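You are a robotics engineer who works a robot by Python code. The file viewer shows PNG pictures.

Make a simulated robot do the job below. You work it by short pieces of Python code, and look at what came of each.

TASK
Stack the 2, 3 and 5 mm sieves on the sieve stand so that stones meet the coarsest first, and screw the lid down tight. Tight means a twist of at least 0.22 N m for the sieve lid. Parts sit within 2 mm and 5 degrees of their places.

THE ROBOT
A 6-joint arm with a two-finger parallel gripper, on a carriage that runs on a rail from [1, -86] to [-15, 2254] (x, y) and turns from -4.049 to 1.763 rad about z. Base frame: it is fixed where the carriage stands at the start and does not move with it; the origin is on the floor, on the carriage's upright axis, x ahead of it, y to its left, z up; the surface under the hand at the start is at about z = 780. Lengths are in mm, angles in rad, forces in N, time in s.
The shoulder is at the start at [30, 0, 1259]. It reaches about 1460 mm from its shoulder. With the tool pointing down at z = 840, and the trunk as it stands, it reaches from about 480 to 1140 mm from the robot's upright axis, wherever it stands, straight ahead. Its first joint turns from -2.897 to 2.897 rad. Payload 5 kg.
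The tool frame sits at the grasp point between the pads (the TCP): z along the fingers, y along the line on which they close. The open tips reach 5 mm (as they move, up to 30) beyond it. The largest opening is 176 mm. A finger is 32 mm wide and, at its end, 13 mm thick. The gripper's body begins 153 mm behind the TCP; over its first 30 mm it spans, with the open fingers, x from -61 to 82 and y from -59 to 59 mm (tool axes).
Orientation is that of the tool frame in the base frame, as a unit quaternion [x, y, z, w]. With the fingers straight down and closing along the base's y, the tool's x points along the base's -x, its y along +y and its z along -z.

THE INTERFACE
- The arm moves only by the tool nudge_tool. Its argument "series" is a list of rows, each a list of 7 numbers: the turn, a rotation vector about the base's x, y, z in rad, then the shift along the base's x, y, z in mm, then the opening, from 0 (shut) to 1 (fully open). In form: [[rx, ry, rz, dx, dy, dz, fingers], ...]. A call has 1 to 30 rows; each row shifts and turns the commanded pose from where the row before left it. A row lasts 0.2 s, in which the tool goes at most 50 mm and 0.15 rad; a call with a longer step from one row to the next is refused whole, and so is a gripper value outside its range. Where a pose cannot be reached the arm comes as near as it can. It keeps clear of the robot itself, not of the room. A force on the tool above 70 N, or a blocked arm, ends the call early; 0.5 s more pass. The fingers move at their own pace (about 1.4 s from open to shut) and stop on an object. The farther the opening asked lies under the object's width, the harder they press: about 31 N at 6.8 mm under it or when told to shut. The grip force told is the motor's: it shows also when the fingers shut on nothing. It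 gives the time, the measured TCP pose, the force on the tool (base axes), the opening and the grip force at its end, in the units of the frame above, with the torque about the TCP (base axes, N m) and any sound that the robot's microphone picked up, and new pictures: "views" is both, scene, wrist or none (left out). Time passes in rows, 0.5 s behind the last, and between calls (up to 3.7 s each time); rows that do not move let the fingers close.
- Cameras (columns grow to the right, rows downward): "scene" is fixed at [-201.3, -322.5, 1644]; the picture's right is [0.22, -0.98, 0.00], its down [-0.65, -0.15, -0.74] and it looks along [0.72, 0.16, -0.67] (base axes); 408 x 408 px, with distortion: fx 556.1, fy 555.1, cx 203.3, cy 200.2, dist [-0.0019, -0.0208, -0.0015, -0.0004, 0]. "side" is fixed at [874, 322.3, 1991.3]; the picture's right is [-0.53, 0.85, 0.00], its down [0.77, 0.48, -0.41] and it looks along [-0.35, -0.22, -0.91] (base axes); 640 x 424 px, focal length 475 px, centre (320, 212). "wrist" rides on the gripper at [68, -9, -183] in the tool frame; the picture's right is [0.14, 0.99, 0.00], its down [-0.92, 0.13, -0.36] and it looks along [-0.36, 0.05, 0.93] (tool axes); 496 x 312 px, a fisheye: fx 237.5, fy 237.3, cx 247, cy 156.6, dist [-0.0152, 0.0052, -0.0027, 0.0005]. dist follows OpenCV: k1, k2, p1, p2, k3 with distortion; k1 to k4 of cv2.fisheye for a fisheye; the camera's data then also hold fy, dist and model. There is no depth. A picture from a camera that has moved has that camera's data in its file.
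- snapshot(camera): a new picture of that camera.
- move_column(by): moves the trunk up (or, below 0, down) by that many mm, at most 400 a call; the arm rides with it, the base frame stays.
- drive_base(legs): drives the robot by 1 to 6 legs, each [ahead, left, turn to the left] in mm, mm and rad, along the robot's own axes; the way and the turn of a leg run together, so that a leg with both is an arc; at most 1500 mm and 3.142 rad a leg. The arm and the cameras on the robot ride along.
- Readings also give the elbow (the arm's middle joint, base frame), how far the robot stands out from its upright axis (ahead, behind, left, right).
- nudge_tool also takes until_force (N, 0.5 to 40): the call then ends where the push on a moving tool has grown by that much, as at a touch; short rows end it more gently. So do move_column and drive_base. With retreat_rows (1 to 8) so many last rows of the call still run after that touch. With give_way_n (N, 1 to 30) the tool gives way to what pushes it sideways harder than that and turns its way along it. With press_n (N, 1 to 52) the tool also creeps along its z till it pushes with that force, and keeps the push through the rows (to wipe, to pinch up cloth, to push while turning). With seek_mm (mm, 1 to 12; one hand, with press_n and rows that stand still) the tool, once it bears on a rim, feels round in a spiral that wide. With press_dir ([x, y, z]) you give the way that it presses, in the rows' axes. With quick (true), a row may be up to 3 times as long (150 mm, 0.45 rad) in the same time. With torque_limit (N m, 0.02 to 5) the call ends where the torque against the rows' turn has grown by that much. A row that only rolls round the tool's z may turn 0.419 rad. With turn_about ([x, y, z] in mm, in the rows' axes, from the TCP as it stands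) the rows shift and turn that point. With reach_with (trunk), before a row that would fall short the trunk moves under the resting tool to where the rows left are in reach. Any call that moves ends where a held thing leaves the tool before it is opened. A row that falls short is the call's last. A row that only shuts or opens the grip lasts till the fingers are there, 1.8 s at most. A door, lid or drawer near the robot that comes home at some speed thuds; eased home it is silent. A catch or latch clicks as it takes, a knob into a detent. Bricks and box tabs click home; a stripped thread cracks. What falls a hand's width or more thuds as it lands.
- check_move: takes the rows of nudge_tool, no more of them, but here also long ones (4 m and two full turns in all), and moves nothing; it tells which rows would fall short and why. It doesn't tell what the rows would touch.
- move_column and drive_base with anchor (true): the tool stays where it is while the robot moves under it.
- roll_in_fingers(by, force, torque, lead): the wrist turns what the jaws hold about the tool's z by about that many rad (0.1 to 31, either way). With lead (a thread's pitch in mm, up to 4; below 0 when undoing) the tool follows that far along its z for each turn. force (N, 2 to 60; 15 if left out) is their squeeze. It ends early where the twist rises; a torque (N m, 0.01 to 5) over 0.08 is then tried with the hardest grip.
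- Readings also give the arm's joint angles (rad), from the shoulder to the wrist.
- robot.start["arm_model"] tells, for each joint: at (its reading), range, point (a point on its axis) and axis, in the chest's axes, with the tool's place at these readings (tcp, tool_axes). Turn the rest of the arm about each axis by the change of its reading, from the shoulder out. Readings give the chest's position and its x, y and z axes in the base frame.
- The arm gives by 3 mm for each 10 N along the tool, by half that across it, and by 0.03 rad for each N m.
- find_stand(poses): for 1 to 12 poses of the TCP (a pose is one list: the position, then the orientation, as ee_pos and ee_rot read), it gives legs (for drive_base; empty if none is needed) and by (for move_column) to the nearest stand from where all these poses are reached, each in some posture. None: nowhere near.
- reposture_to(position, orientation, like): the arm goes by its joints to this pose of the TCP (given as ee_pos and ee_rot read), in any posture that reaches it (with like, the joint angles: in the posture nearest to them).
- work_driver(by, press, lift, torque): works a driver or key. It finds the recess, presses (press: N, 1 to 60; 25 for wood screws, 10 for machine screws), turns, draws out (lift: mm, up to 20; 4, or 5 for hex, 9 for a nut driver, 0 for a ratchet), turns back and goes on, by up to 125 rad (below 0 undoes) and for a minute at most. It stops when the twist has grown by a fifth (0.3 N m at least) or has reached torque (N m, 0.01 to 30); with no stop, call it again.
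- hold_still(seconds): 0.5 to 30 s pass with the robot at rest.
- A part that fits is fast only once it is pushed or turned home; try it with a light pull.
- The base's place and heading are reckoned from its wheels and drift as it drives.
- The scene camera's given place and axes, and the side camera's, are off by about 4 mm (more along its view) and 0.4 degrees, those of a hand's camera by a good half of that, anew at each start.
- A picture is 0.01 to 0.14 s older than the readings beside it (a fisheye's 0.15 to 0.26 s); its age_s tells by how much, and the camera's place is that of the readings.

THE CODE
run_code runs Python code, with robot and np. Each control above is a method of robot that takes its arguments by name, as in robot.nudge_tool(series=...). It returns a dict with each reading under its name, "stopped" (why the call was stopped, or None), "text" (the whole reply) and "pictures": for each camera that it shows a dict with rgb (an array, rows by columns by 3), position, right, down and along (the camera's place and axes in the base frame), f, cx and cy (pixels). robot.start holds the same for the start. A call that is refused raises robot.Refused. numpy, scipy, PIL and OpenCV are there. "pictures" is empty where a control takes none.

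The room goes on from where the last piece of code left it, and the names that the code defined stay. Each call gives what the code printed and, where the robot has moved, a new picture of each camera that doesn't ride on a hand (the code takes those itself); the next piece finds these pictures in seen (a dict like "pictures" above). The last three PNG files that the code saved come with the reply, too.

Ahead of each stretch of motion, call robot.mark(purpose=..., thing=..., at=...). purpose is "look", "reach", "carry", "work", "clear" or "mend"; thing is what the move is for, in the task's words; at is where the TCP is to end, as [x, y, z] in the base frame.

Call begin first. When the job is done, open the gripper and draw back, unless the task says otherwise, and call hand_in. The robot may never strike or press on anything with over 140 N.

Request:
begin()

```text
The code runs in /workdir/runs/start0.
clock: 0.0
ee_pos: [552.3, 662.7, 1099.5]
ee_rot: [-0.001, 1.0, 0.0, 0.0]
force: [0.3, -0.7, -0.1]
moment: [0.0, 0.0, -0.01]
opening: 176.1
grasp_force: 0.2
joint angles: [-0.902, 0.724, 0.0, 1.58, 0.0, 0.838, 0.902]
elbow: [316.7, 362.1, 1714.1]
trunk travel left (down, up): [-226.0, 124.0]
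robot x, y, heading: [1.9, 1.1, -0.0]
stands out: [623.0, 247.0, 2485.0, 317.0]
chest position: [-0.2, -0.4, 1259.8]
chest axes: [[1.0, 0.0, 0.0], [0.0, 1.0, 0.0], [0.0, 0.0, 1.0]]
at 0 s; pictures: scene, side
```

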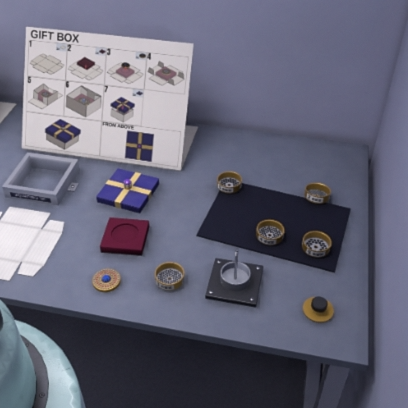

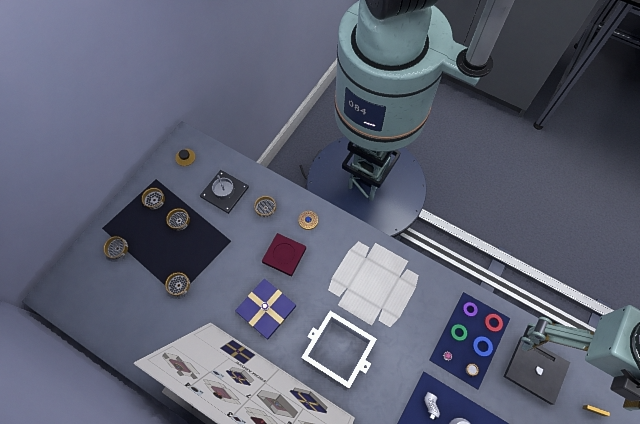

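```python
import cv2, json
from PIL import Image
st=robot.start
print({k:v for k,v in st.items() if k not in('pictures','text')})
for n,p in st['pictures'].items():
    print(n,{k:v for k,v in p.items() if k!='rgb'})
def crop(p,box,s,name):
    im=Image.fromarray(p['rgb'] if isinstance(p,dict) else p).crop(box)
    im=im.resize((im.width*s,im.height*s),Image.LANCZOS); im.save(name)
crop(st['pictures']['scene'],(140,160,360,340),5,'a.png')
crop(st['pictures']['side'],(90,130,330,310),5,'b.png')
w=robot.snapshot(camera='wrist')
print({k:v for k,v in w.items() if k!='pictures'})
crop(w['pictures']['wrist'],(0,0,496,312),2,'c.png')
print({k:v for k,v in w['pictures']['wrist'].items() if k!='rgb'})
```

```text
{'stopped': None, 'clock': 0.0, 'ee_pos': [552.3, 662.7, 1099.5], 'ee_rot': [-0.001, 1.0, 0.0, 0.0], 'force': [0.3, -0.7, -0.1], 'moment': [0.0, 0.0, -0.01], 'opening': 176.1, 'grasp_force': 0.2, 'joint angles': [-0.902, 0.724, 0.0, 1.58, 0.0, 0.838, 0.902], 'elbow': [316.7, 362.1, 1714.1], 'trunk travel left (down, up)': [-226.0, 124.0], 'robot x, y, heading': [1.9, 1.1, -0.0], 'stands out': [623.0, 247.0, 2485.0, 317.0], 'chest position': [-0.2, -0.4, 1259.8], 'chest axes': [[1.0, 0.0, 0.0], [0.0, 1.0, 0.0], [0.0, 0.0, 1.0]], 'arm_model': {'at': [-0.90234, 0.72484, 0.0, 1.57952, 0.0, 0.83706, 0.90234], 'range': [[-2.86234, 2.86234], [-1.46608, 2.05949], [0.0, 0.0], [0.03491, 2.56563], [-2.86234, 2.86234], [-2.00713, 2.00713], [-3.00197, 3.00197]], 'point': [[30.0, 0.0, -178.0], [30.0, 0.0, 0.0], [110.1, 101.4, 145.9], [317.8, 364.5, 456.4], [405.8, 475.9, 389.0], [553.0, 662.3, 174.8], [553.0, 662.3, 104.8]], 'axis': [[0.0, 0.0, -1.0], [-0.7848, 0.6197, 0.0], [0.0, 0.0, 0.0], [-0.7848, 0.6197, 0.0], [0.4603, 0.5829, -0.6696], [-0.7848, 0.6197, 0.0], [0.0, 0.0, -1.0]],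 'slides': [False, False, False, False, False, False, False], 'tcp': [553.0, 662.3, -158.2], 'tool_axes': [[-1.0, -0.0001, 0.0], [-0.0001, 1.0, 0.0], [0.0, 0.0, -1.0]]}}
scene {'position': array([-201.3, -322.5, 1644. ]), 'right': array([ 0.2189, -0.9758,  0.    ]), 'down': array([-0.6545, -0.1468, -0.7417]), 'along': array([ 0.7237,  0.1623, -0.6707]), 'f': 556.1, 'cx': 203.3, 'cy': 200.2, 'fy': 555.1, 'dist': array([-0.0019, -0.0208, -0.0015, -0.0004,  0.    ]), 'model': 'radial', 'age_s': 0.081}
wrist {'position': array([ 485.9,  651.3, 1284. ]), 'right': array([-1.391e-01,  9.903e-01, -9.000e-04]), 'down': array([0.9232, 0.13  , 0.3617]), 'along': array([ 0.3582,  0.0495, -0.9323]), 'f': 237.5, 'cx': 247.0, 'cy': 156.6, 'fy': 237.3, 'dist': array([-0.0152,  0.0052, -0.0027,  0.0005]), 'model': 'fisheye', 'age_s': 0.213}
side {'position': array([ 874. ,  322.3, 1991.3]), 'right': array([-0.5309,  0.8475,  0.    ]), 'down': array([ 0.7721,  0.4836, -0.4123]), 'along': array([-0.3494, -0.2189, -0.911 ]), 'f': 474.7, 'cx': 320.0, 'cy': 212.0, 'age_s': 0.05}
{'stopped': None, 'text': 'taken', 'taken': ''}
{'position': array([ 485.9,  651.3, 1284. ]), 'right': array([-1.391e-01,  9.903e-01, -9.000e-04]), 'down': array([0.9232, 0.13  , 0.3617]), 'along': array([ 0.3582,  0.0495, -0.9323]), 'f': 237.5, 'cx': 247.0, 'cy': 156.6, 'fy': 237.3, 'dist': array([-0.0152,  0.0052, -0.0027,  0.0005]), 'model': 'fisheye', 'age_s': 0.213}
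at 0 s; pictures: a.png, b.png, c.png
```

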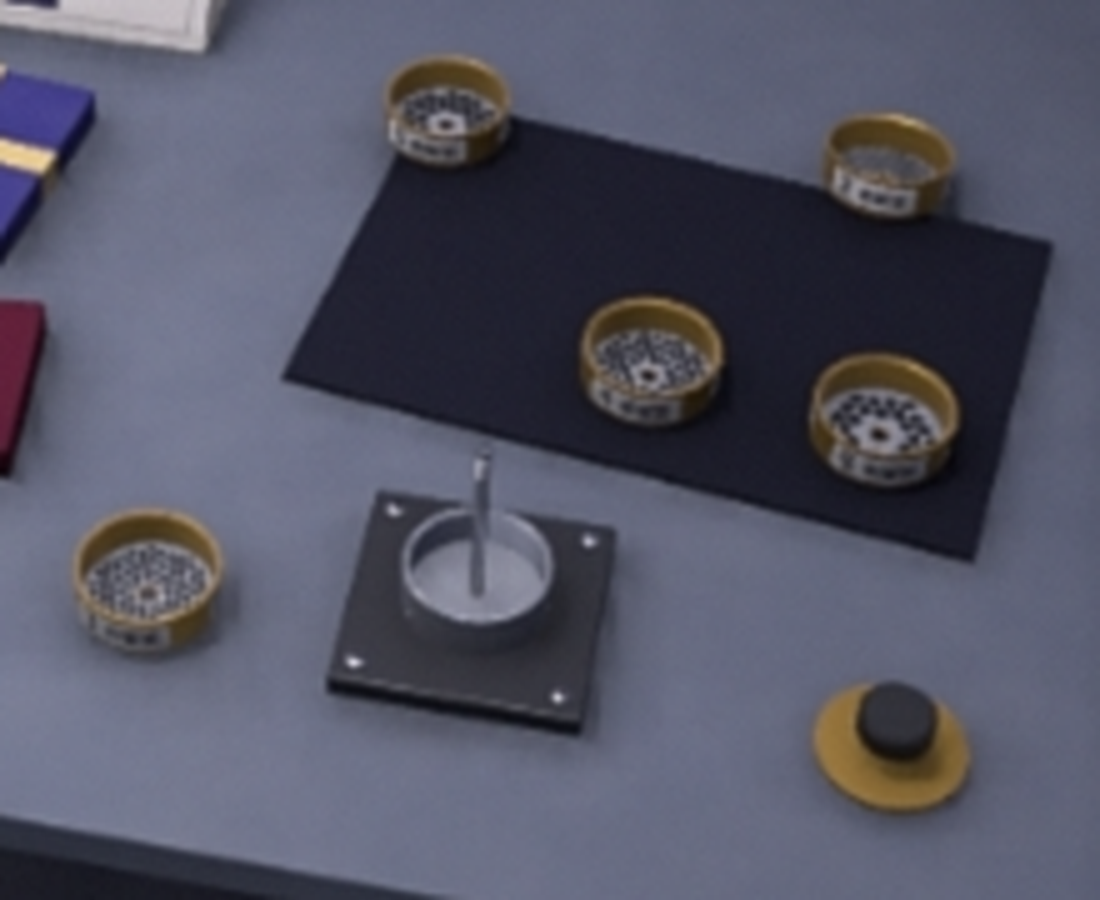

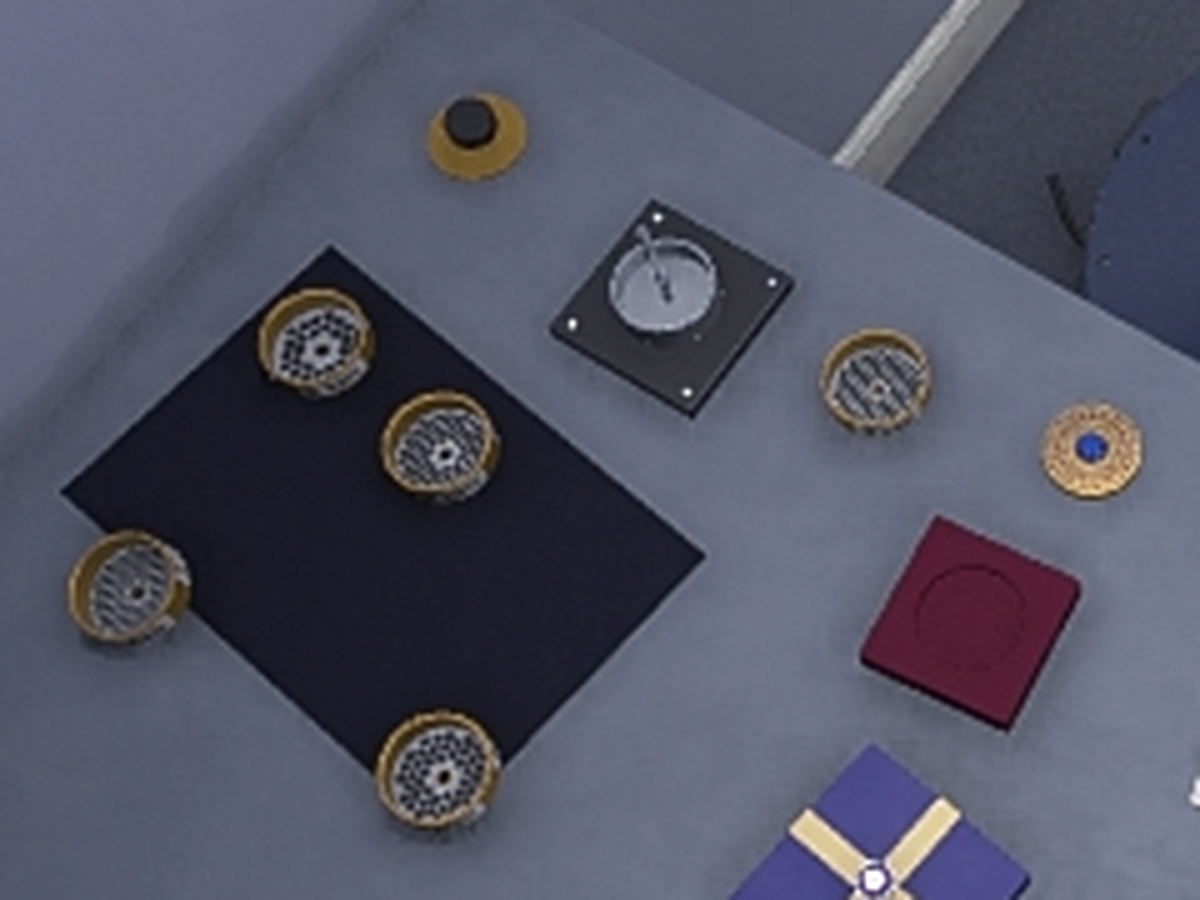

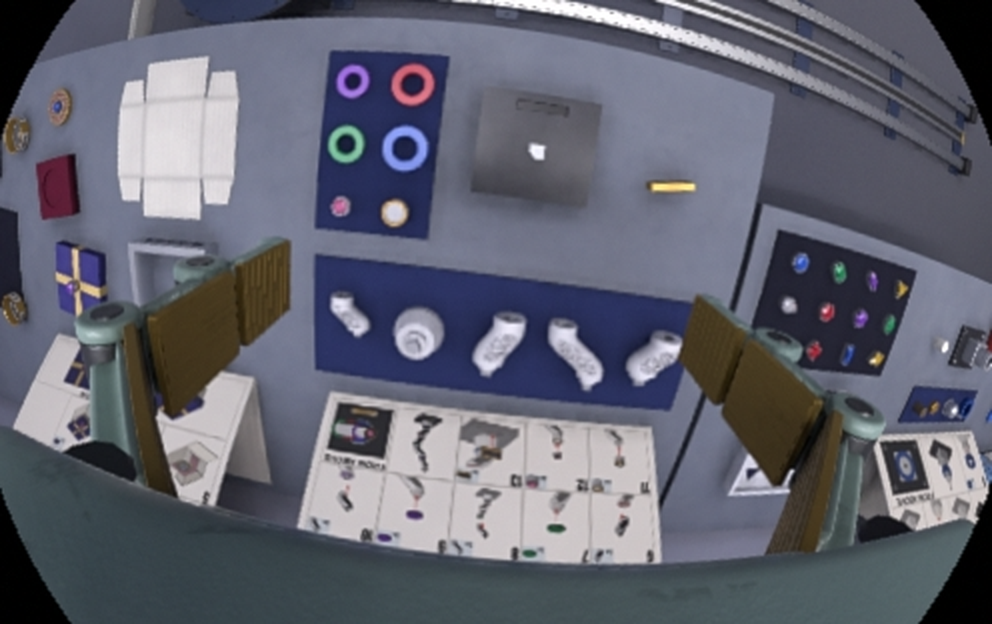

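```python
from scipy.spatial.transform import Rotation as R
from scipy.optimize import least_squares
def Kd(p):
    return np.array([[p['f'],0,p['cx']],[0,p.get('fy',p['f']),p['cy']],[0,0,1.]])
def axes(p):
    M=np.array([p['right'],p['down'],p['along']],float)
    u,s,vt=np.linalg.svd(M); return u@vt
def ray(p,uv):
    uv=np.array(uv,float).reshape(-1,1,2)
    m=p.get('model')
    if m=='fisheye': x=cv2.fisheye.undistortPoints(uv,Kd(p),np.array(p['dist'],float))
    elif m is None: x=cv2.undistortPoints(uv,Kd(p),None)
    else: x=cv2.undistortPoints(uv,Kd(p),np.array(p['dist'],float))
    x=x.reshape(-1,2); d=np.c_[x,np.ones(len(x))]@axes(p)
    return d/np.linalg.norm(d,axis=1)[:,None]
def proj(p,P):
    P=np.array(P,float).reshape(-1,3)
    c=(P-p['position'])@axes(p).T
    m=p.get('model')
    if m=='fisheye': uv,_=cv2.fisheye.projectPoints(c.reshape(-1,1,3),np.zeros(3),np.zeros(3),Kd(p),np.array(p['dist'],float))
    else: uv,_=cv2.projectPoints(c.reshape(-1,1,3),np.zeros(3),np.zeros(3),Kd(p),None if m is None else np.array(p['dist'],float))
    return uv.reshape(-1,2)
def onz(p,uv,z):
    d=ray(p,uv); o=np.array(p['position']); return o+d*((z-o[2])/d[:,2])[:,None]
def tri(obs):
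    A=np.zeros((3,3));b=np.zeros(3)
    for p,uv in obs:
        d=ray(p,uv)[0];M=np.eye(3)-np.outer(d,d);A+=M;b+=M@p['position']
    X=np.linalg.solve(A,b)
    return X,[np.round(proj(p,X)[0]-uv,2) for p,uv in obs]
def avg(cam,n=8):
    ps=[robot.snapshot(camera=cam)['pictures'][cam] for i in range(n)]
    p=dict(ps[-1]); p['f32']=np.mean([q['rgb'].astype(np.float32) for q in ps],0); p['rgb']=np.clip(p['f32']+.5,0,255).astype(np.uint8); return p
S0=avg('scene',12);D0=avg('side',12)
def A(x,y): return (140+(x+.5)/5-.5,160+(y+.5)/5-.5)
def B(x,y): return (90+(x+.5)/5-.5,130+(y+.5)/5-.5)
for n,a,b in [('farleft',(446,124),(443,777)),('mid',(648,375),(445,454)),('right',(879,434),(322,350)),('near',(148,593),(878,388)),('farright',(885,182),(137,592)),('posttop',(484,453),(643,232)),('postbase',(477,594),(669,297)),('knob',(898,712),(468,120)),('s1',(393,510),(687,392)),('s2',(589,541),(572,324)),('s3',(558,697),(657,217)),('s4',(353,662),(772,282)),('m1',(283,377),(706,555)),('m2',(975,561),(331,245)),('m3',(1053,243),(61,491))]:
    X,e=tri([(S0,A(*a)),(D0,B(*b))]);print(n,X.round(1),e)
ims=[]
for c in [(229,183),(318,193),(270,232),(317,244),(170,276)]:
    im=Image.fromarray(S0['rgb']).crop((c[0]-20,c[1]-20,c[0]+20,c[1]+20)).resize((400,400),Image.BICUBIC);ims.append(np.array(im))
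ims.append(ims[0]*0)
Image.fromarray(np.vstack([np.hstack(ims[:3]),np.hstack(ims[3:])])).save('a.png')
ims=[]
for c in [(178,284),(116,248),(178,219),(153,198),(265,206),(222,187)]:
    im=Image.fromarray(D0['rgb']).crop((c[0]-20,c[1]-20,c[0]+20,c[1]+20)).resize((400,400),Image.BICUBIC);ims.append(np.array(im))
Image.fromarray(np.vstack([np.hstack(ims[:3]),np.hstack(ims[3:])])).save('b.png')
```

```text
farleft [ 784.7 -164.6  793.9] [array([ 0.71, -0.29]), array([0.71, 0.13])]
mid [ 641.7 -279.5  793.3] [array([ 0.81, -0.34]), array([0.69, 0.16])]
right [ 628.7 -378.3  793.1] [array([ 0.8 , -0.36]), array([0.66, 0.19])]
near [ 481.2 -102.   789.9] [array([ 0.92, -0.3 ]), array([0.68, 0.08])]
farright [ 792.1 -369.5  790.9] [array([ 0.73, -0.36]), array([0.71, 0.2 ])]
posttop [ 501.9 -229.2  879.6] [array([ 0.58, -0.23]), array([0.44, 0.1 ])]
postbase [ 500.7 -230.4  800.2] [array([ 0.85, -0.32]), array([0.63, 0.13])]
knob [ 472.6 -394.8  807.7] [array([ 0.89, -0.37]), array([0.62, 0.19])]
s1 [ 541.2 -188.8  794.8] [array([ 0.85, -0.32]), array([0.67, 0.12])]
s2 [ 541.8 -268.8  795.1] [array([ 0.79, -0.32]), array([0.61, 0.14])]
s3 [ 461.5 -269.2  795.6] [array([ 0.98, -0.38]), array([0.7 , 0.15])]
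s4 [ 460.6 -189.1  795.5] [array([ 0.75, -0.26]), array([0.54, 0.09])]
m1 [ 612.1 -125.7  786.8] [array([ 0.56, -0.2 ]), array([0.47, 0.07])]
m2 [ 572.9 -421.7  786.5] [array([ 0.82, -0.36]), array([0.63, 0.2 ])]
m3 [ 769.8 -446.6  788. ] [array([ 0.65, -0.32]), array([0.61, 0.19])]
at 0 s; pictures: a.png, b.png
```

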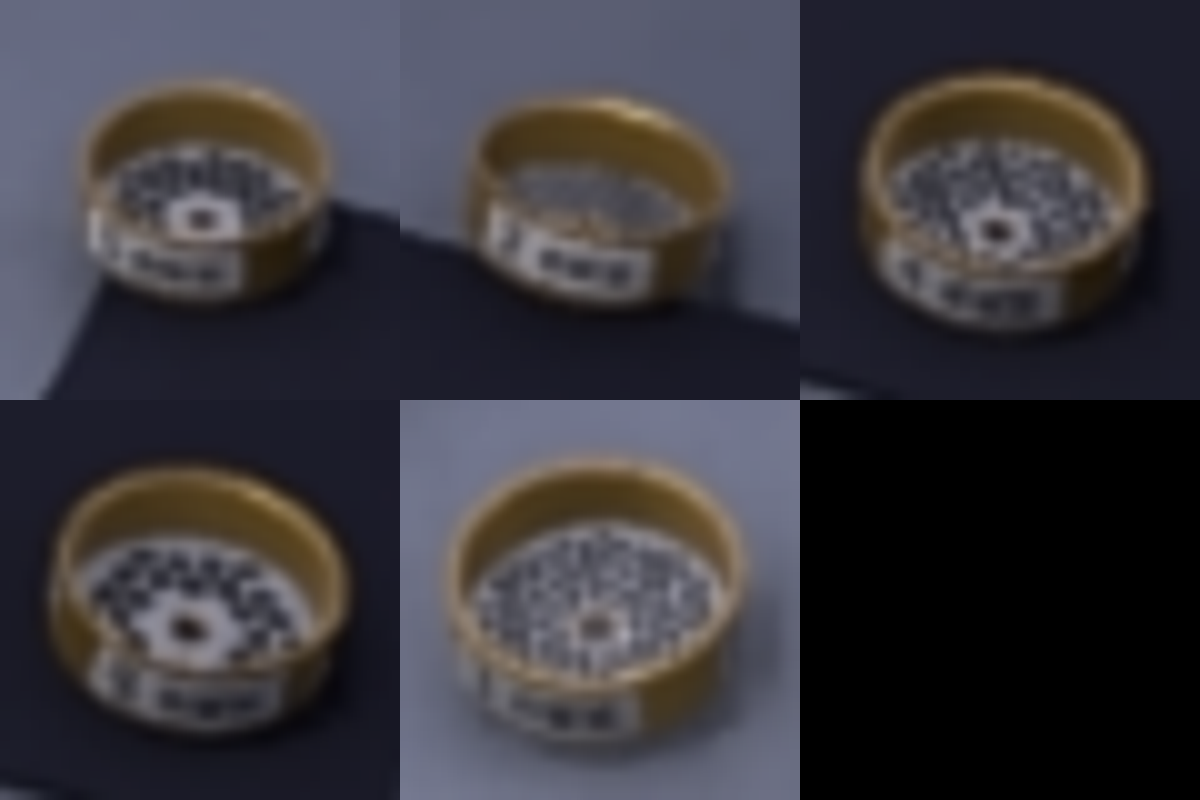

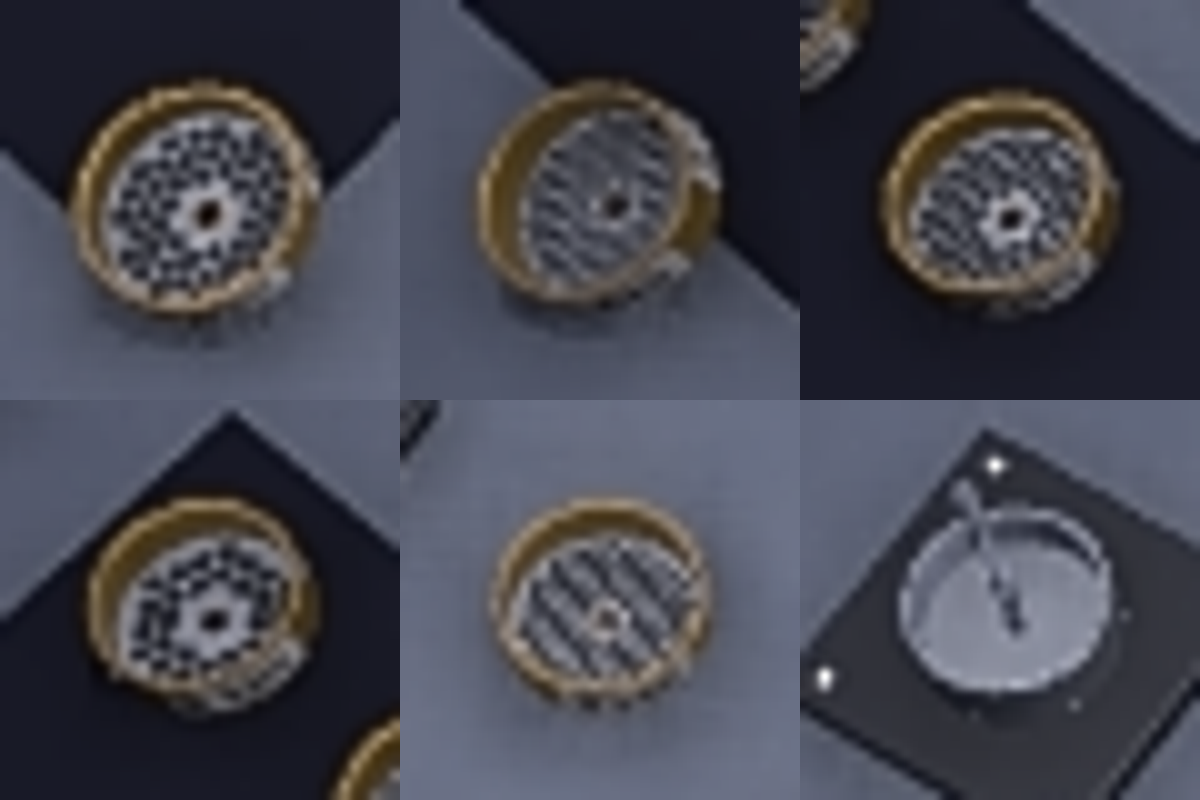

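```python
for n,a,b in [('sign top right',(193,43),(135,362)),('sign bot right',(181,170),(211,323)),]:
    X,e=tri([(S0,a),(D0,b)]);print(n,X.round(1),e)
print(onz(S0,[(367,365),(368,146),(0,298)],785).round(0))
print(onz(D0,[(181,121),(22,305)],785).round(0))
# rims
def C(c,x,y,i): return (c[0]-20+(x-400*(i%3)+.5)/10-.5, c[1]-20+(y-400*(i//3)+.5)/10-.5)
def circ(P):
    A_=np.c_[2*P[:,0],2*P[:,1],np.ones(len(P))];s=np.linalg.lstsq(A_,(P[:,:2]**2).sum(1),rcond=None)[0];return s[:2].round(1),np.sqrt(s[2]+s[0]**2+s[1]**2).round(1)
for z in (805,810,815):
    print(z,circ(onz(S0,[C((170,276),x,y,4) for x,y in [(452,575),(600,463),(740,580),(595,690)]],z)),circ(onz(D0,[C((265,206),x,y,4) for x,y in [(497,605),(600,502),(708,600),(600,700)]],z)))
    print(z,circ(onz(S0,[C((318,193),x,y,1) for x,y in [(478,165),(600,100),(727,180),(605,240)]],z)),circ(onz(D0,[C((116,248),x,y,1) for x,y in [(483,205),(600,85),(695,180),(575,300)]],z)))
crop(S0,(0,0,408,408),3,'a.png')
p0=np.array(st['ee_pos'])
for t in [(792,-370,800),(481,-102,797),(501,-230,900),(472,-395,800),(785,-165,800)]:
    r=robot.check_move(series=[[0,0,0,*(np.array(t)-p0),0.5]]);print(t,r['text'])
```

```text
sign top right [ 965.8  -36.2 1049.5] [array([-0.02,  0.01]), array([-0.03, -0.01])]
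sign bot right [818.2 -37.3 787.3] [array([-0.27,  0.09]), array([-0.28, -0.04])]
[[ 370. -486.  785.]
 [1022. -484.  785.]
 [ 364.  206.  785.]]
[[ 378. -489.  785.]
 [1038. -476.  785.]]
805 (array([ 480.8, -100.8]), np.float64(28.7)) (array([ 483.3, -102.2]), np.float64(29.7))
805 (array([ 797.4, -368.2]), np.float64(26.6)) (array([ 794.4, -371.6]), np.float64(29.1))
810 (array([ 476.7, -102.1]), np.float64(28.6)) (array([ 485. , -100.4]), np.float64(29.5))
810 (array([ 791.4, -367.9]), np.float64(26.5)) (array([ 794.7, -368.7]), np.float64(29.0))
815 (array([ 472.7, -103.4]), np.float64(28.4)) (array([486.6, -98.6]), np.float64(29.4))
815 (array([ 785.5, -367.6]), np.float64(26.3)) (array([ 795.1, -365.7]), np.float64(28.9))
(792, -370, 800) every row is in reach
(481, -102, 797) every row is in reach
(501, -230, 900) every row is in reach
(472, -395, 800) every row is in reach
(785, -165, 800) every row is in reach
at 0 s; pictures: scene, side, a.png
```

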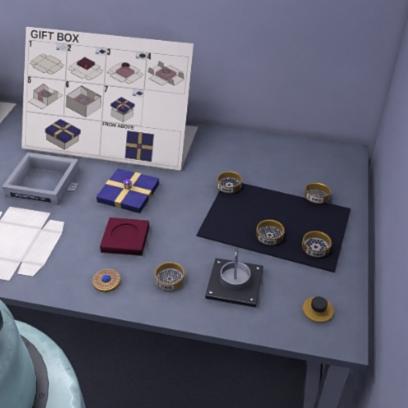

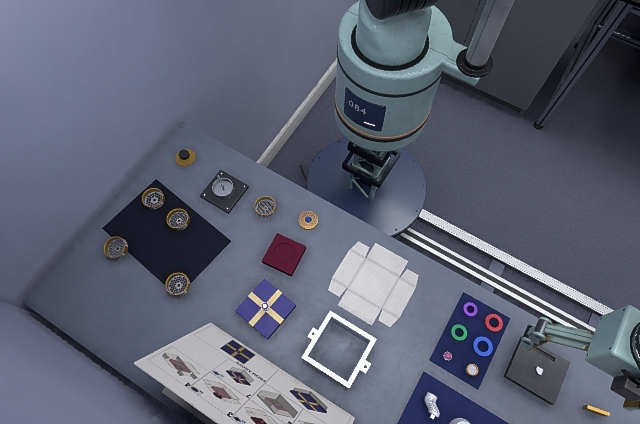

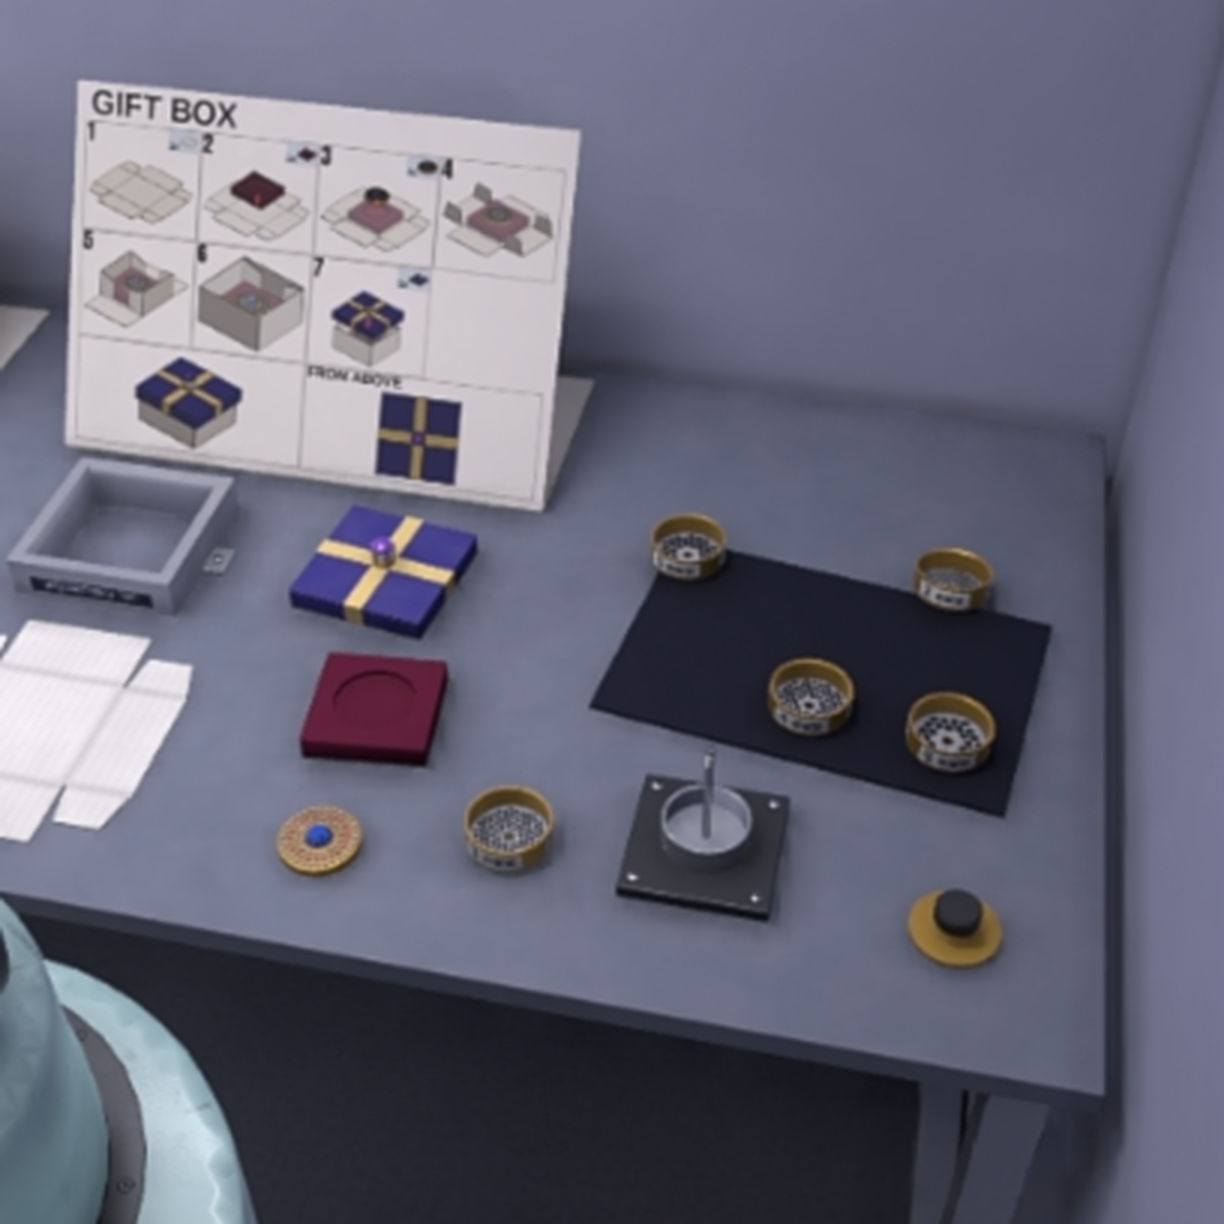

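```python
print(onz(D0,[(258,163),(337,62)],90).round(0))
last=dict(st); grip=1.0
RD=R.from_quat([0,1,0,0])
def show(r):
    print({k:r.get(k) for k in ('stopped','clock','ee_pos','ee_rot','force','moment','opening','grasp_force','joint angles')})
    for l in r['text'].split('\n'):
        if not any(l.startswith(k) for k in ('clock','ee_','force:','moment','opening','grasp_force','joint','elbow','trunk','robot x','stands','chest')): print('  ',l)
def nudge(rows,**kw):
    global last,grip
    r=robot.nudge_tool(series=[[float(v) for v in x] for x in rows],**kw); last=r; grip=rows[-1][6]; show(r); return r
def path(ctrl,g=None,vmax=42,rot=None,acc=14,p0=None,gspan=(0,1)):
    # bezier from the present pose through control points, eased at both ends
    p0=np.array(last['ee_pos'],float) if p0 is None else np.array(p0,float)
    P=np.array([p0]+[np.array(c,float) for c in ctrl]); from scipy.special import comb
    t=np.linspace(0,1,600);n=len(P)-1
    Cv=sum(comb(n,i)*(t**i*(1-t)**(n-i))[:,None]*P[i] for i in range(n+1))
    s=np.r_[0,np.cumsum(np.linalg.norm(np.diff(Cv,axis=0),axis=1))];L=s[-1]
    N=1
    while True:
        v=np.array([min(vmax,acc*(i+.7),acc*(N-i-.3)) for i in range(N)])
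        if v.sum()>=L:break
        N+=1
    f=np.r_[0,np.cumsum(v)]/v.sum()
    Q=np.c_[[np.interp(f*L,s,Cv[:,k]) for k in range(3)]].T
    g=grip if g is None else g
    rv=np.zeros(3) if rot is None else np.array(rot,float)
    return [[*(rv*(f[i+1]-f[i])),*(Q[i+1]-Q[i]),grip+(g-grip)*np.clip(((i+1)/N-gspan[0])/(gspan[1]-gspan[0]),0,1)] for i in range(N)]
W={}
def wshot(name,n=6,s=3,fn='w.png'):
    p=avg('wrist',n);p['ee']=np.array(last['ee_pos']);p['q']=np.array(last['ee_rot']);p['open']=last['opening'];W[name]=p
    crop(p,(0,0,496,312),s,fn);return p
rows=path([(700,0,1060),(793,-370,905)],g=0.52);print(len(rows))
robot.mark(purpose='reach',thing='2 mm sieve',at=[793,-370,818])
r=nudge(rows)
p=wshot('h2')
```

```text
[[  86. -509.   90.]
 [-617. -509.   90.]]
29
{'stopped': None, 'clock': 6.3, 'ee_pos': [792.4, -370.1, 906.8], 'ee_rot': [0.0, 1.0, 0.001, -0.001], 'force': [0.8, 0.5, 0.1], 'moment': [-0.01, -0.06, 0.0], 'opening': 91.9, 'grasp_force': 0.0, 'joint angles': [0.452, 0.939, 0.0, 1.616, 0.002, 0.59, -0.452]}
at 6 s; pictures: scene, side, w.png
```

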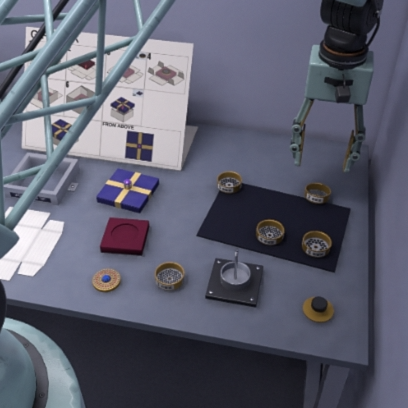

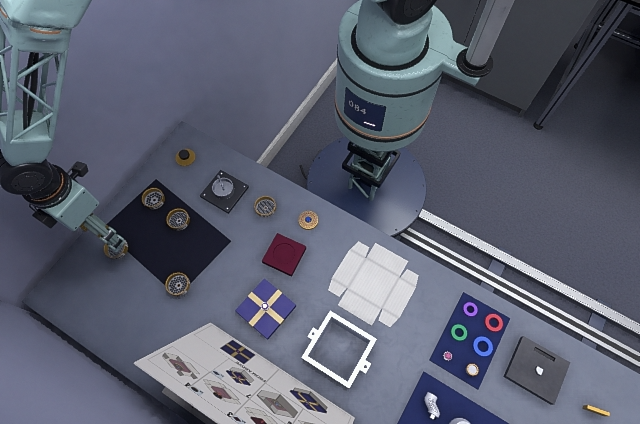

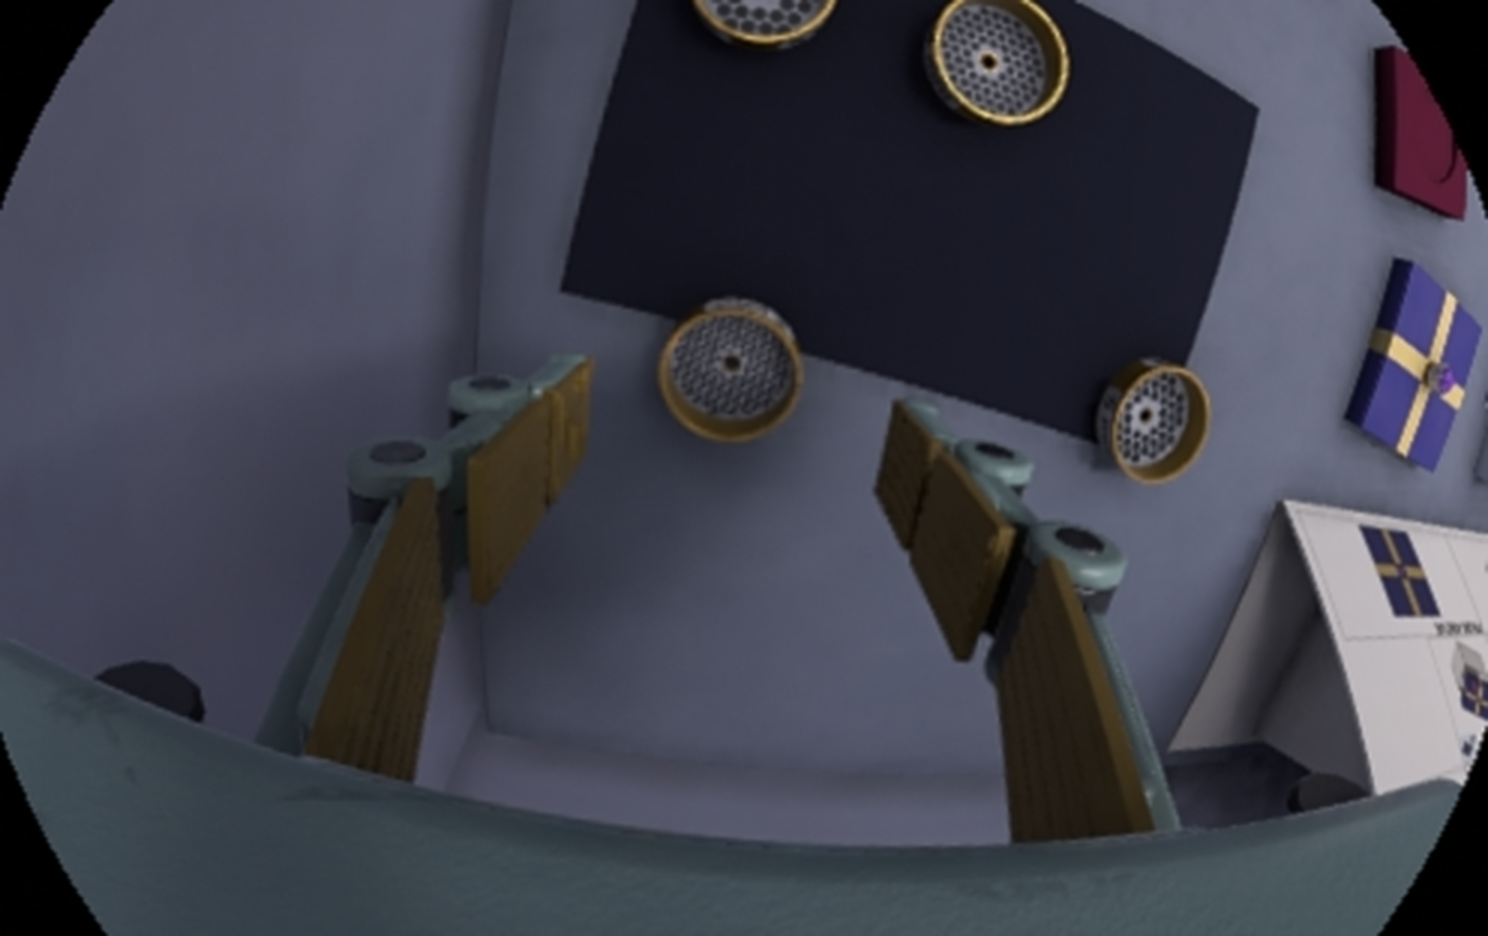

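```python
def U(x,y,s=3,o=(0,0)): return (o[0]+(x+.5)/s-.5,o[1]+(y+.5)/s-.5)
def rect(p,c,z,half=35,res=12,gain=1.0):
    n=int(2*half*res);g=(np.arange(n)+.5)/res-half
    # image right = +y, image down = +x
    Y,X=np.meshgrid(c[1]+g,c[0]+g)
    uv=proj(p,np.c_[X.ravel(),Y.ravel(),np.full(n*n,z)]).reshape(n,n,2).astype(np.float32)
    return np.clip(cv2.remap(p.get('f32',p['rgb'].astype(np.float32)),uv[...,0],uv[...,1],cv2.INTER_CUBIC)*gain,0,255).astype(np.uint8)
p=W['h2']
ims=[]
for uv in [(732,362),(988,62),(1145,414)]:
    c=onz(p,U(*uv),790)[0];print(c.round(1));ims.append(rect(p,c,790,35,7,1.6))
Image.fromarray(np.hstack(ims)).save('a.png')
S1=avg('scene',10);D1=avg('side',10)
a=np.array(Image.fromarray(S1['rgb']).crop((280,110,380,210)).resize((700,700),Image.BICUBIC))
b=np.array(Image.fromarray(D1['rgb']).crop((60,190,140,270)).resize((700,700),Image.BICUBIC))
Image.fromarray(np.hstack([a,b])).save('b.png')
crop(np.clip(p['f32']*1.7,0,255).astype(np.uint8),(140,90,350,230),7,'c.png')
```

```text
[ 791.3 -375.1  790. ]
[ 640.6 -285.4  790. ]
[ 783.6 -169.9  790. ]
at 6 s; pictures: a.png, b.png, c.png
```

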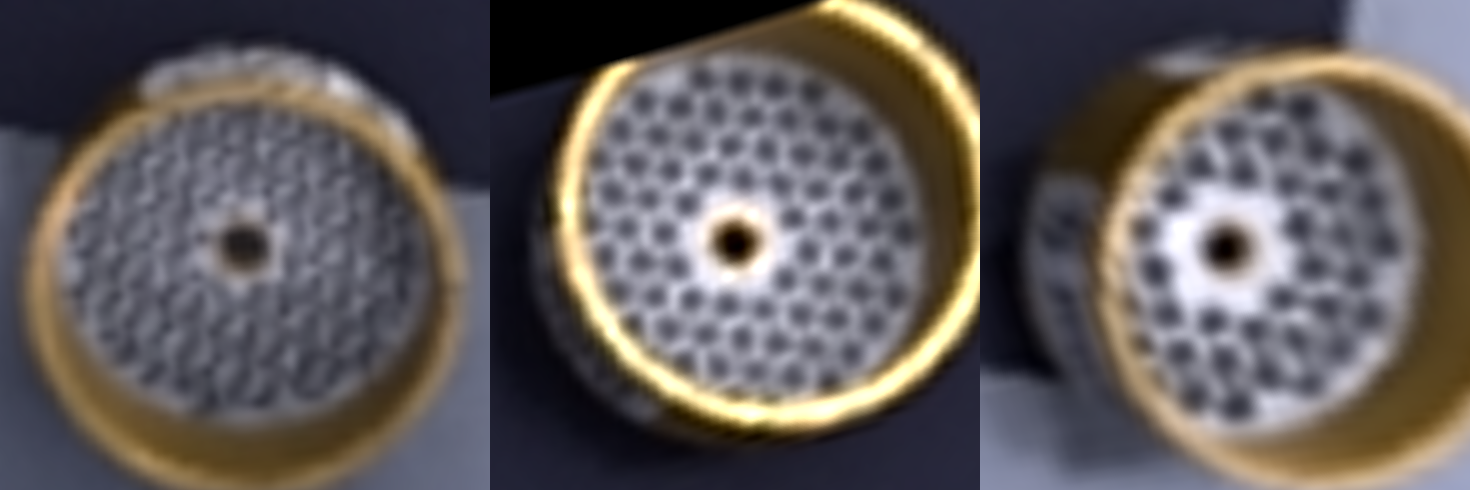

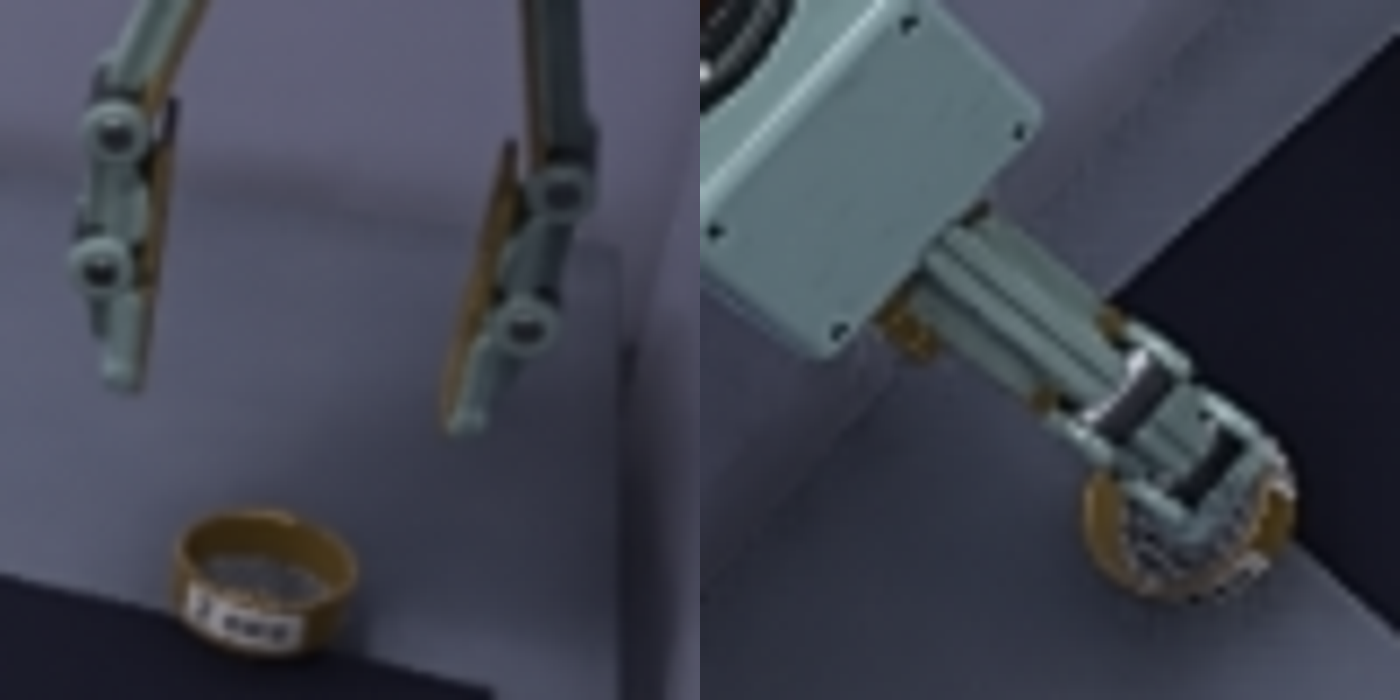

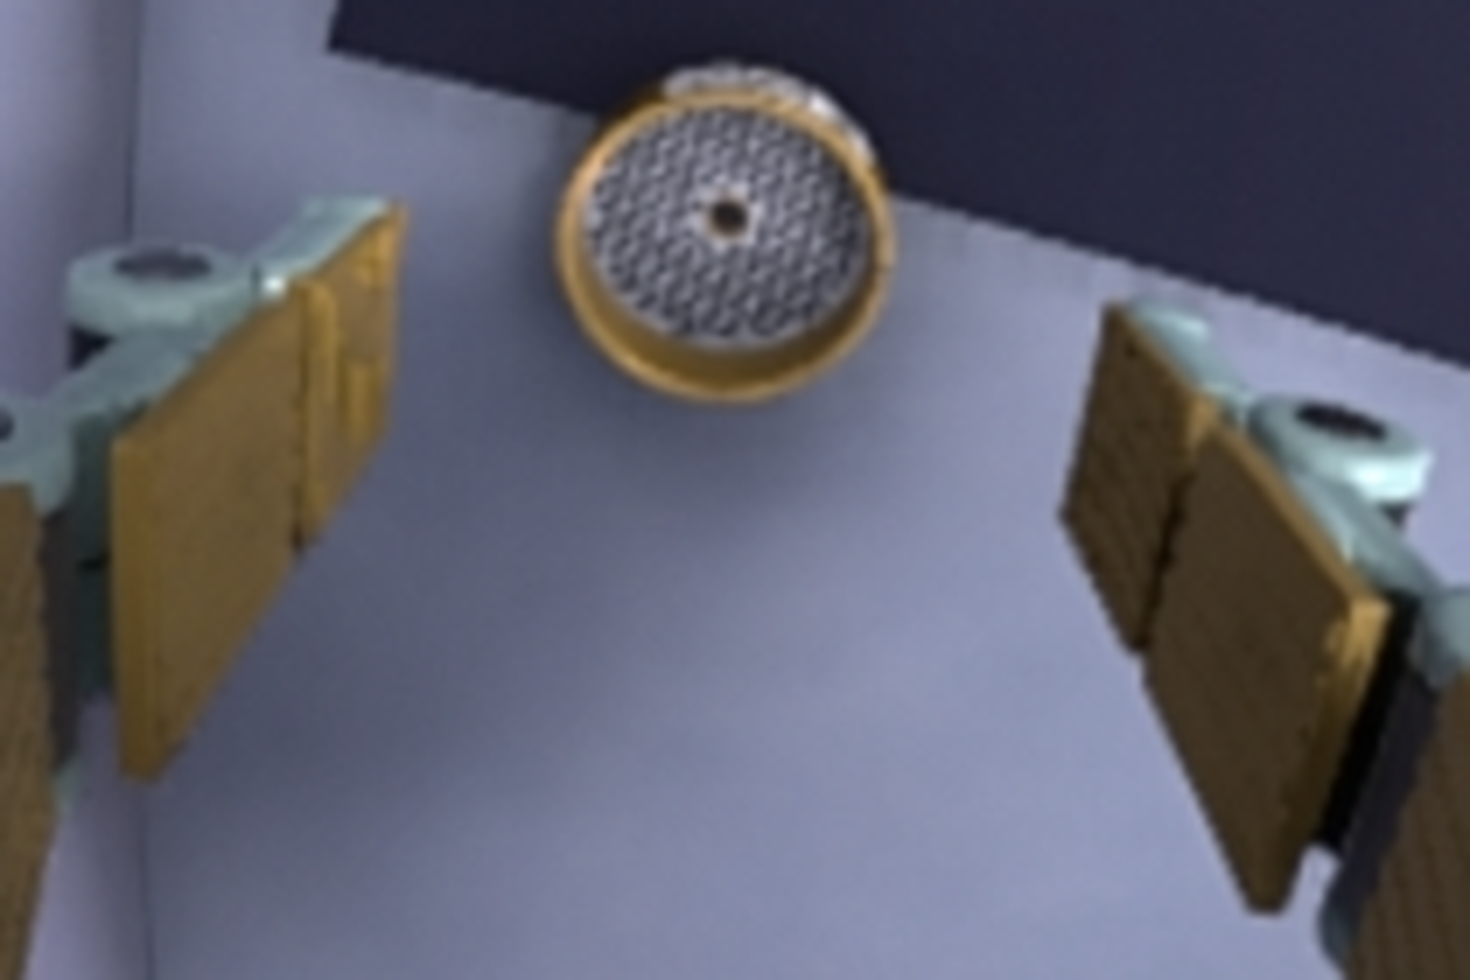

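```python
def adj(p,d):
    # d: shift(3) and rotvec(3) in the camera's own axes
    q=dict(p);M=axes(p);q['position']=np.array(p['position'])+np.array(d[:3])@M
    M2=R.from_rotvec(d[3:6]).as_matrix().T@M;q['right'],q['down'],q['along']=M2;return q
W0=dict(st['pictures']['wrist']);W0['ee']=np.array(st['ee_pos']);W0['q']=np.array(st['ee_rot']);W['start']=W0
OBS={}
for n,a,b in [('s5',(446,124),(443,777)),('s4',(648,375),(445,454)),('s6',(879,434),(322,350)),('s3',(148,593),(878,388)),('s2',None,(137,592)),('posttop',(484,453),(643,232)),('k1',(393,510),(687,392)),('k2',(589,541),(572,324)),('k3',(558,697),(657,217)),('k4',(353,662),(772,282)),('m1',(283,377),(706,555)),('m2',(975,561),(331,245)),('m3',(1053,243),(61,491))]:
    OBS[n]=[('side',B(*b))]+([('scene',A(*a))] if a else [])
for n,uv in [('s2',(732,362)),('s4',(988,62)),('s5',(1145,414)),('m3',(560,291)),('m1',(1260,107))]: OBS[n].append(('h2',U(*uv)))
OBS['sign']=[('h2',U(1284,501)),('scene',U(544,509)),('side',(211,323))]
tips=[('h2',(+1,-1),U(408,205,7,(140,90))),('h2',(-1,-1),U(388,432,7,(140,90))),('h2',(1,1),U(1106,307,7,(140,90))),('h2',(-1,1),U(1060,515,7,(140,90))),
      ('scene',(1,1),U(143,394,7,(280,110))),('scene',(1,-1),U(441,434,7,(280,110)))]
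def camof(k,x):
    return adj(S0,x[0:6]) if k=='scene' else adj(D0,x[6:12]) if k=='side' else adj(W[k],x[12:18])
def BA():
    global XC,PT
    names=list(OBS);x0=np.r_[np.zeros(18),25,14,46]
    x0=np.r_[x0,np.concatenate([tri([(camof(k,x0),uv) for k,uv in OBS[n]])[0] for n in names])]
    def res(x):
        r=[x[0:3]/[3,3,6],x[3:6]/.005,x[6:9]/[3,3,6],x[9:12]/.005,x[12:15]/[1.7,1.7,3],x[15:18]/.003,[(x[20]-46)/.5]]
        cams={k:camof(k,x) for k in ['scene','side']+list(W)}
        for i,n in enumerate(names):
            for k,uv in OBS[n]: r.append((proj(cams[k],x[21+3*i:24+3*i])[0]-uv)/(.5 if n in('sign','m1','m2','m3','posttop') else .25))
        for k,s,uv in tips:
            P=W['h2']['ee']+R.from_quat(W['h2']['q']).apply([s[0]*x[19],s[1]*x[20],x[18]]);r.append((proj(cams[k],P)[0]-uv)/.5)
        return np.concatenate(r)
    s=least_squares(res,x0,x_scale='jac');XC=s.x;sd=np.sqrt(np.diag(np.linalg.inv(s.jac.T@s.jac)))
    print('cost',s.cost,'n',len(s.fun)-len(x0));np.set_printoptions(suppress=True,linewidth=150)
    print(XC[:18].reshape(3,6).round(4),XC[18:21].round(1),sd[12:21].round(4));PT={}
    for i,n in enumerate(names): PT[n]=XC[21+3*i:24+3*i];print(n,PT[n].round(1),sd[21+3*i:24+3*i].round(1))
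    print(s.fun[-12:].round(1))
BA()
```

```text
cost 11.486297418791741 n 34
[[ 1.5315  0.015  -1.7991 -0.002   0.0021 -0.0046]
 [-0.1442 -0.2009 -0.1066 -0.0005 -0.0001  0.0005]
 [ 1.7849  1.0584  1.7209 -0.0011  0.0012  0.0004]] [25.3 15.4 46.1] [0.6298 1.0575 2.3292 0.0028 0.0026 0.0022 2.8916 0.2615 0.3305]
s5 [ 785.2 -167.8  789.8] [0.8 1.  3.1]
s4 [ 642.3 -283.1  789.5] [0.9 0.6 2.9]
s6 [ 629.  -381.9  790.3] [1.1 0.7 3.1]
s3 [ 480.9 -104.8  785.7] [1.5 1.3 2.9]
s2 [ 792.9 -372.7  789.2] [0.8 0.4 3.5]
posttop [ 501.9 -232.3  876.6] [1.6 1.1 2.9]
k1 [ 541.2 -191.9  791.1] [1.3 1.  2.9]
k2 [ 541.9 -272.2  791.8] [1.3 0.9 3. ]
k3 [ 461.3 -272.5  792.2] [1.4 1.  3. ]
k4 [ 460.5 -192.4  791.7] [1.5 1.1 2.9]
m1 [ 611.8 -128.1  784.4] [1.2 1.2 3.1]
m2 [ 573.1 -425.5  783.9] [1.6 1.1 3.5]
m3 [ 771.  -450.9  785.4] [0.9 0.8 3.6]
sign [818.9 -39.5 785.6] [1.2 1.5 3.3]
[-0.6  1.2  0.5 -0.3 -0.1 -1.3 -0.   0.4 -0.6 -0.5 -0.6  0.2]
at 6 s; pictures: none, as the robot has not moved
```

```python
from scipy.ndimage import map_coordinates
def ring(c,r,n=90,tilt=(0,0)):
    a=np.linspace(0,2*np.pi,n,endpoint=False);x=r*np.cos(a);y=r*np.sin(a);return np.c_[c[0]+x,c[1]+y,c[2]+tilt[0]*x+tilt[1]*y]
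def overlay(p,rings,half,size=600,gain=1.4,cen=None):
    c=proj(p,rings[0]).mean(0) if cen is None else np.array(cen);x0,y0=int(c[0]-half),int(c[1]-half);s=size/(2*half)
    src=np.clip(p.get('f32',p['rgb'].astype(float))*gain,0,255).astype(np.uint8)
    im=np.array(Image.fromarray(src).crop((x0,y0,x0+2*half,y0+2*half)).resize((size,size),Image.BICUBIC))
    cols=[(255,0,0),(0,255,0),(0,255,255),(255,0,255),(255,255,0),(0,0,255)]
    for i,Rg in enumerate(rings):
        for u,v in proj(p,Rg): cv2.circle(im,(int(round((u-x0+.5)*s-.5)),int(round((v-y0+.5)*s-.5))),1,cols[i%6],-1)
    return im
out=[]
for n in ('s2','s5'):
    c=PT[n];rg=[ring([c[0],c[1],805],30,60),ring([c[0],c[1],785],30,60),ring(c,3.3,12)]
    out.append(np.hstack([overlay(camof('h2',XC),rg,32,480),overlay(camof('scene',XC),rg,18,480),overlay(camof('side',XC),rg,18,480)]))
Image.fromarray(np.vstack(out)).save('a.png')
```

```text
at 6 s; pictures: a.png
```

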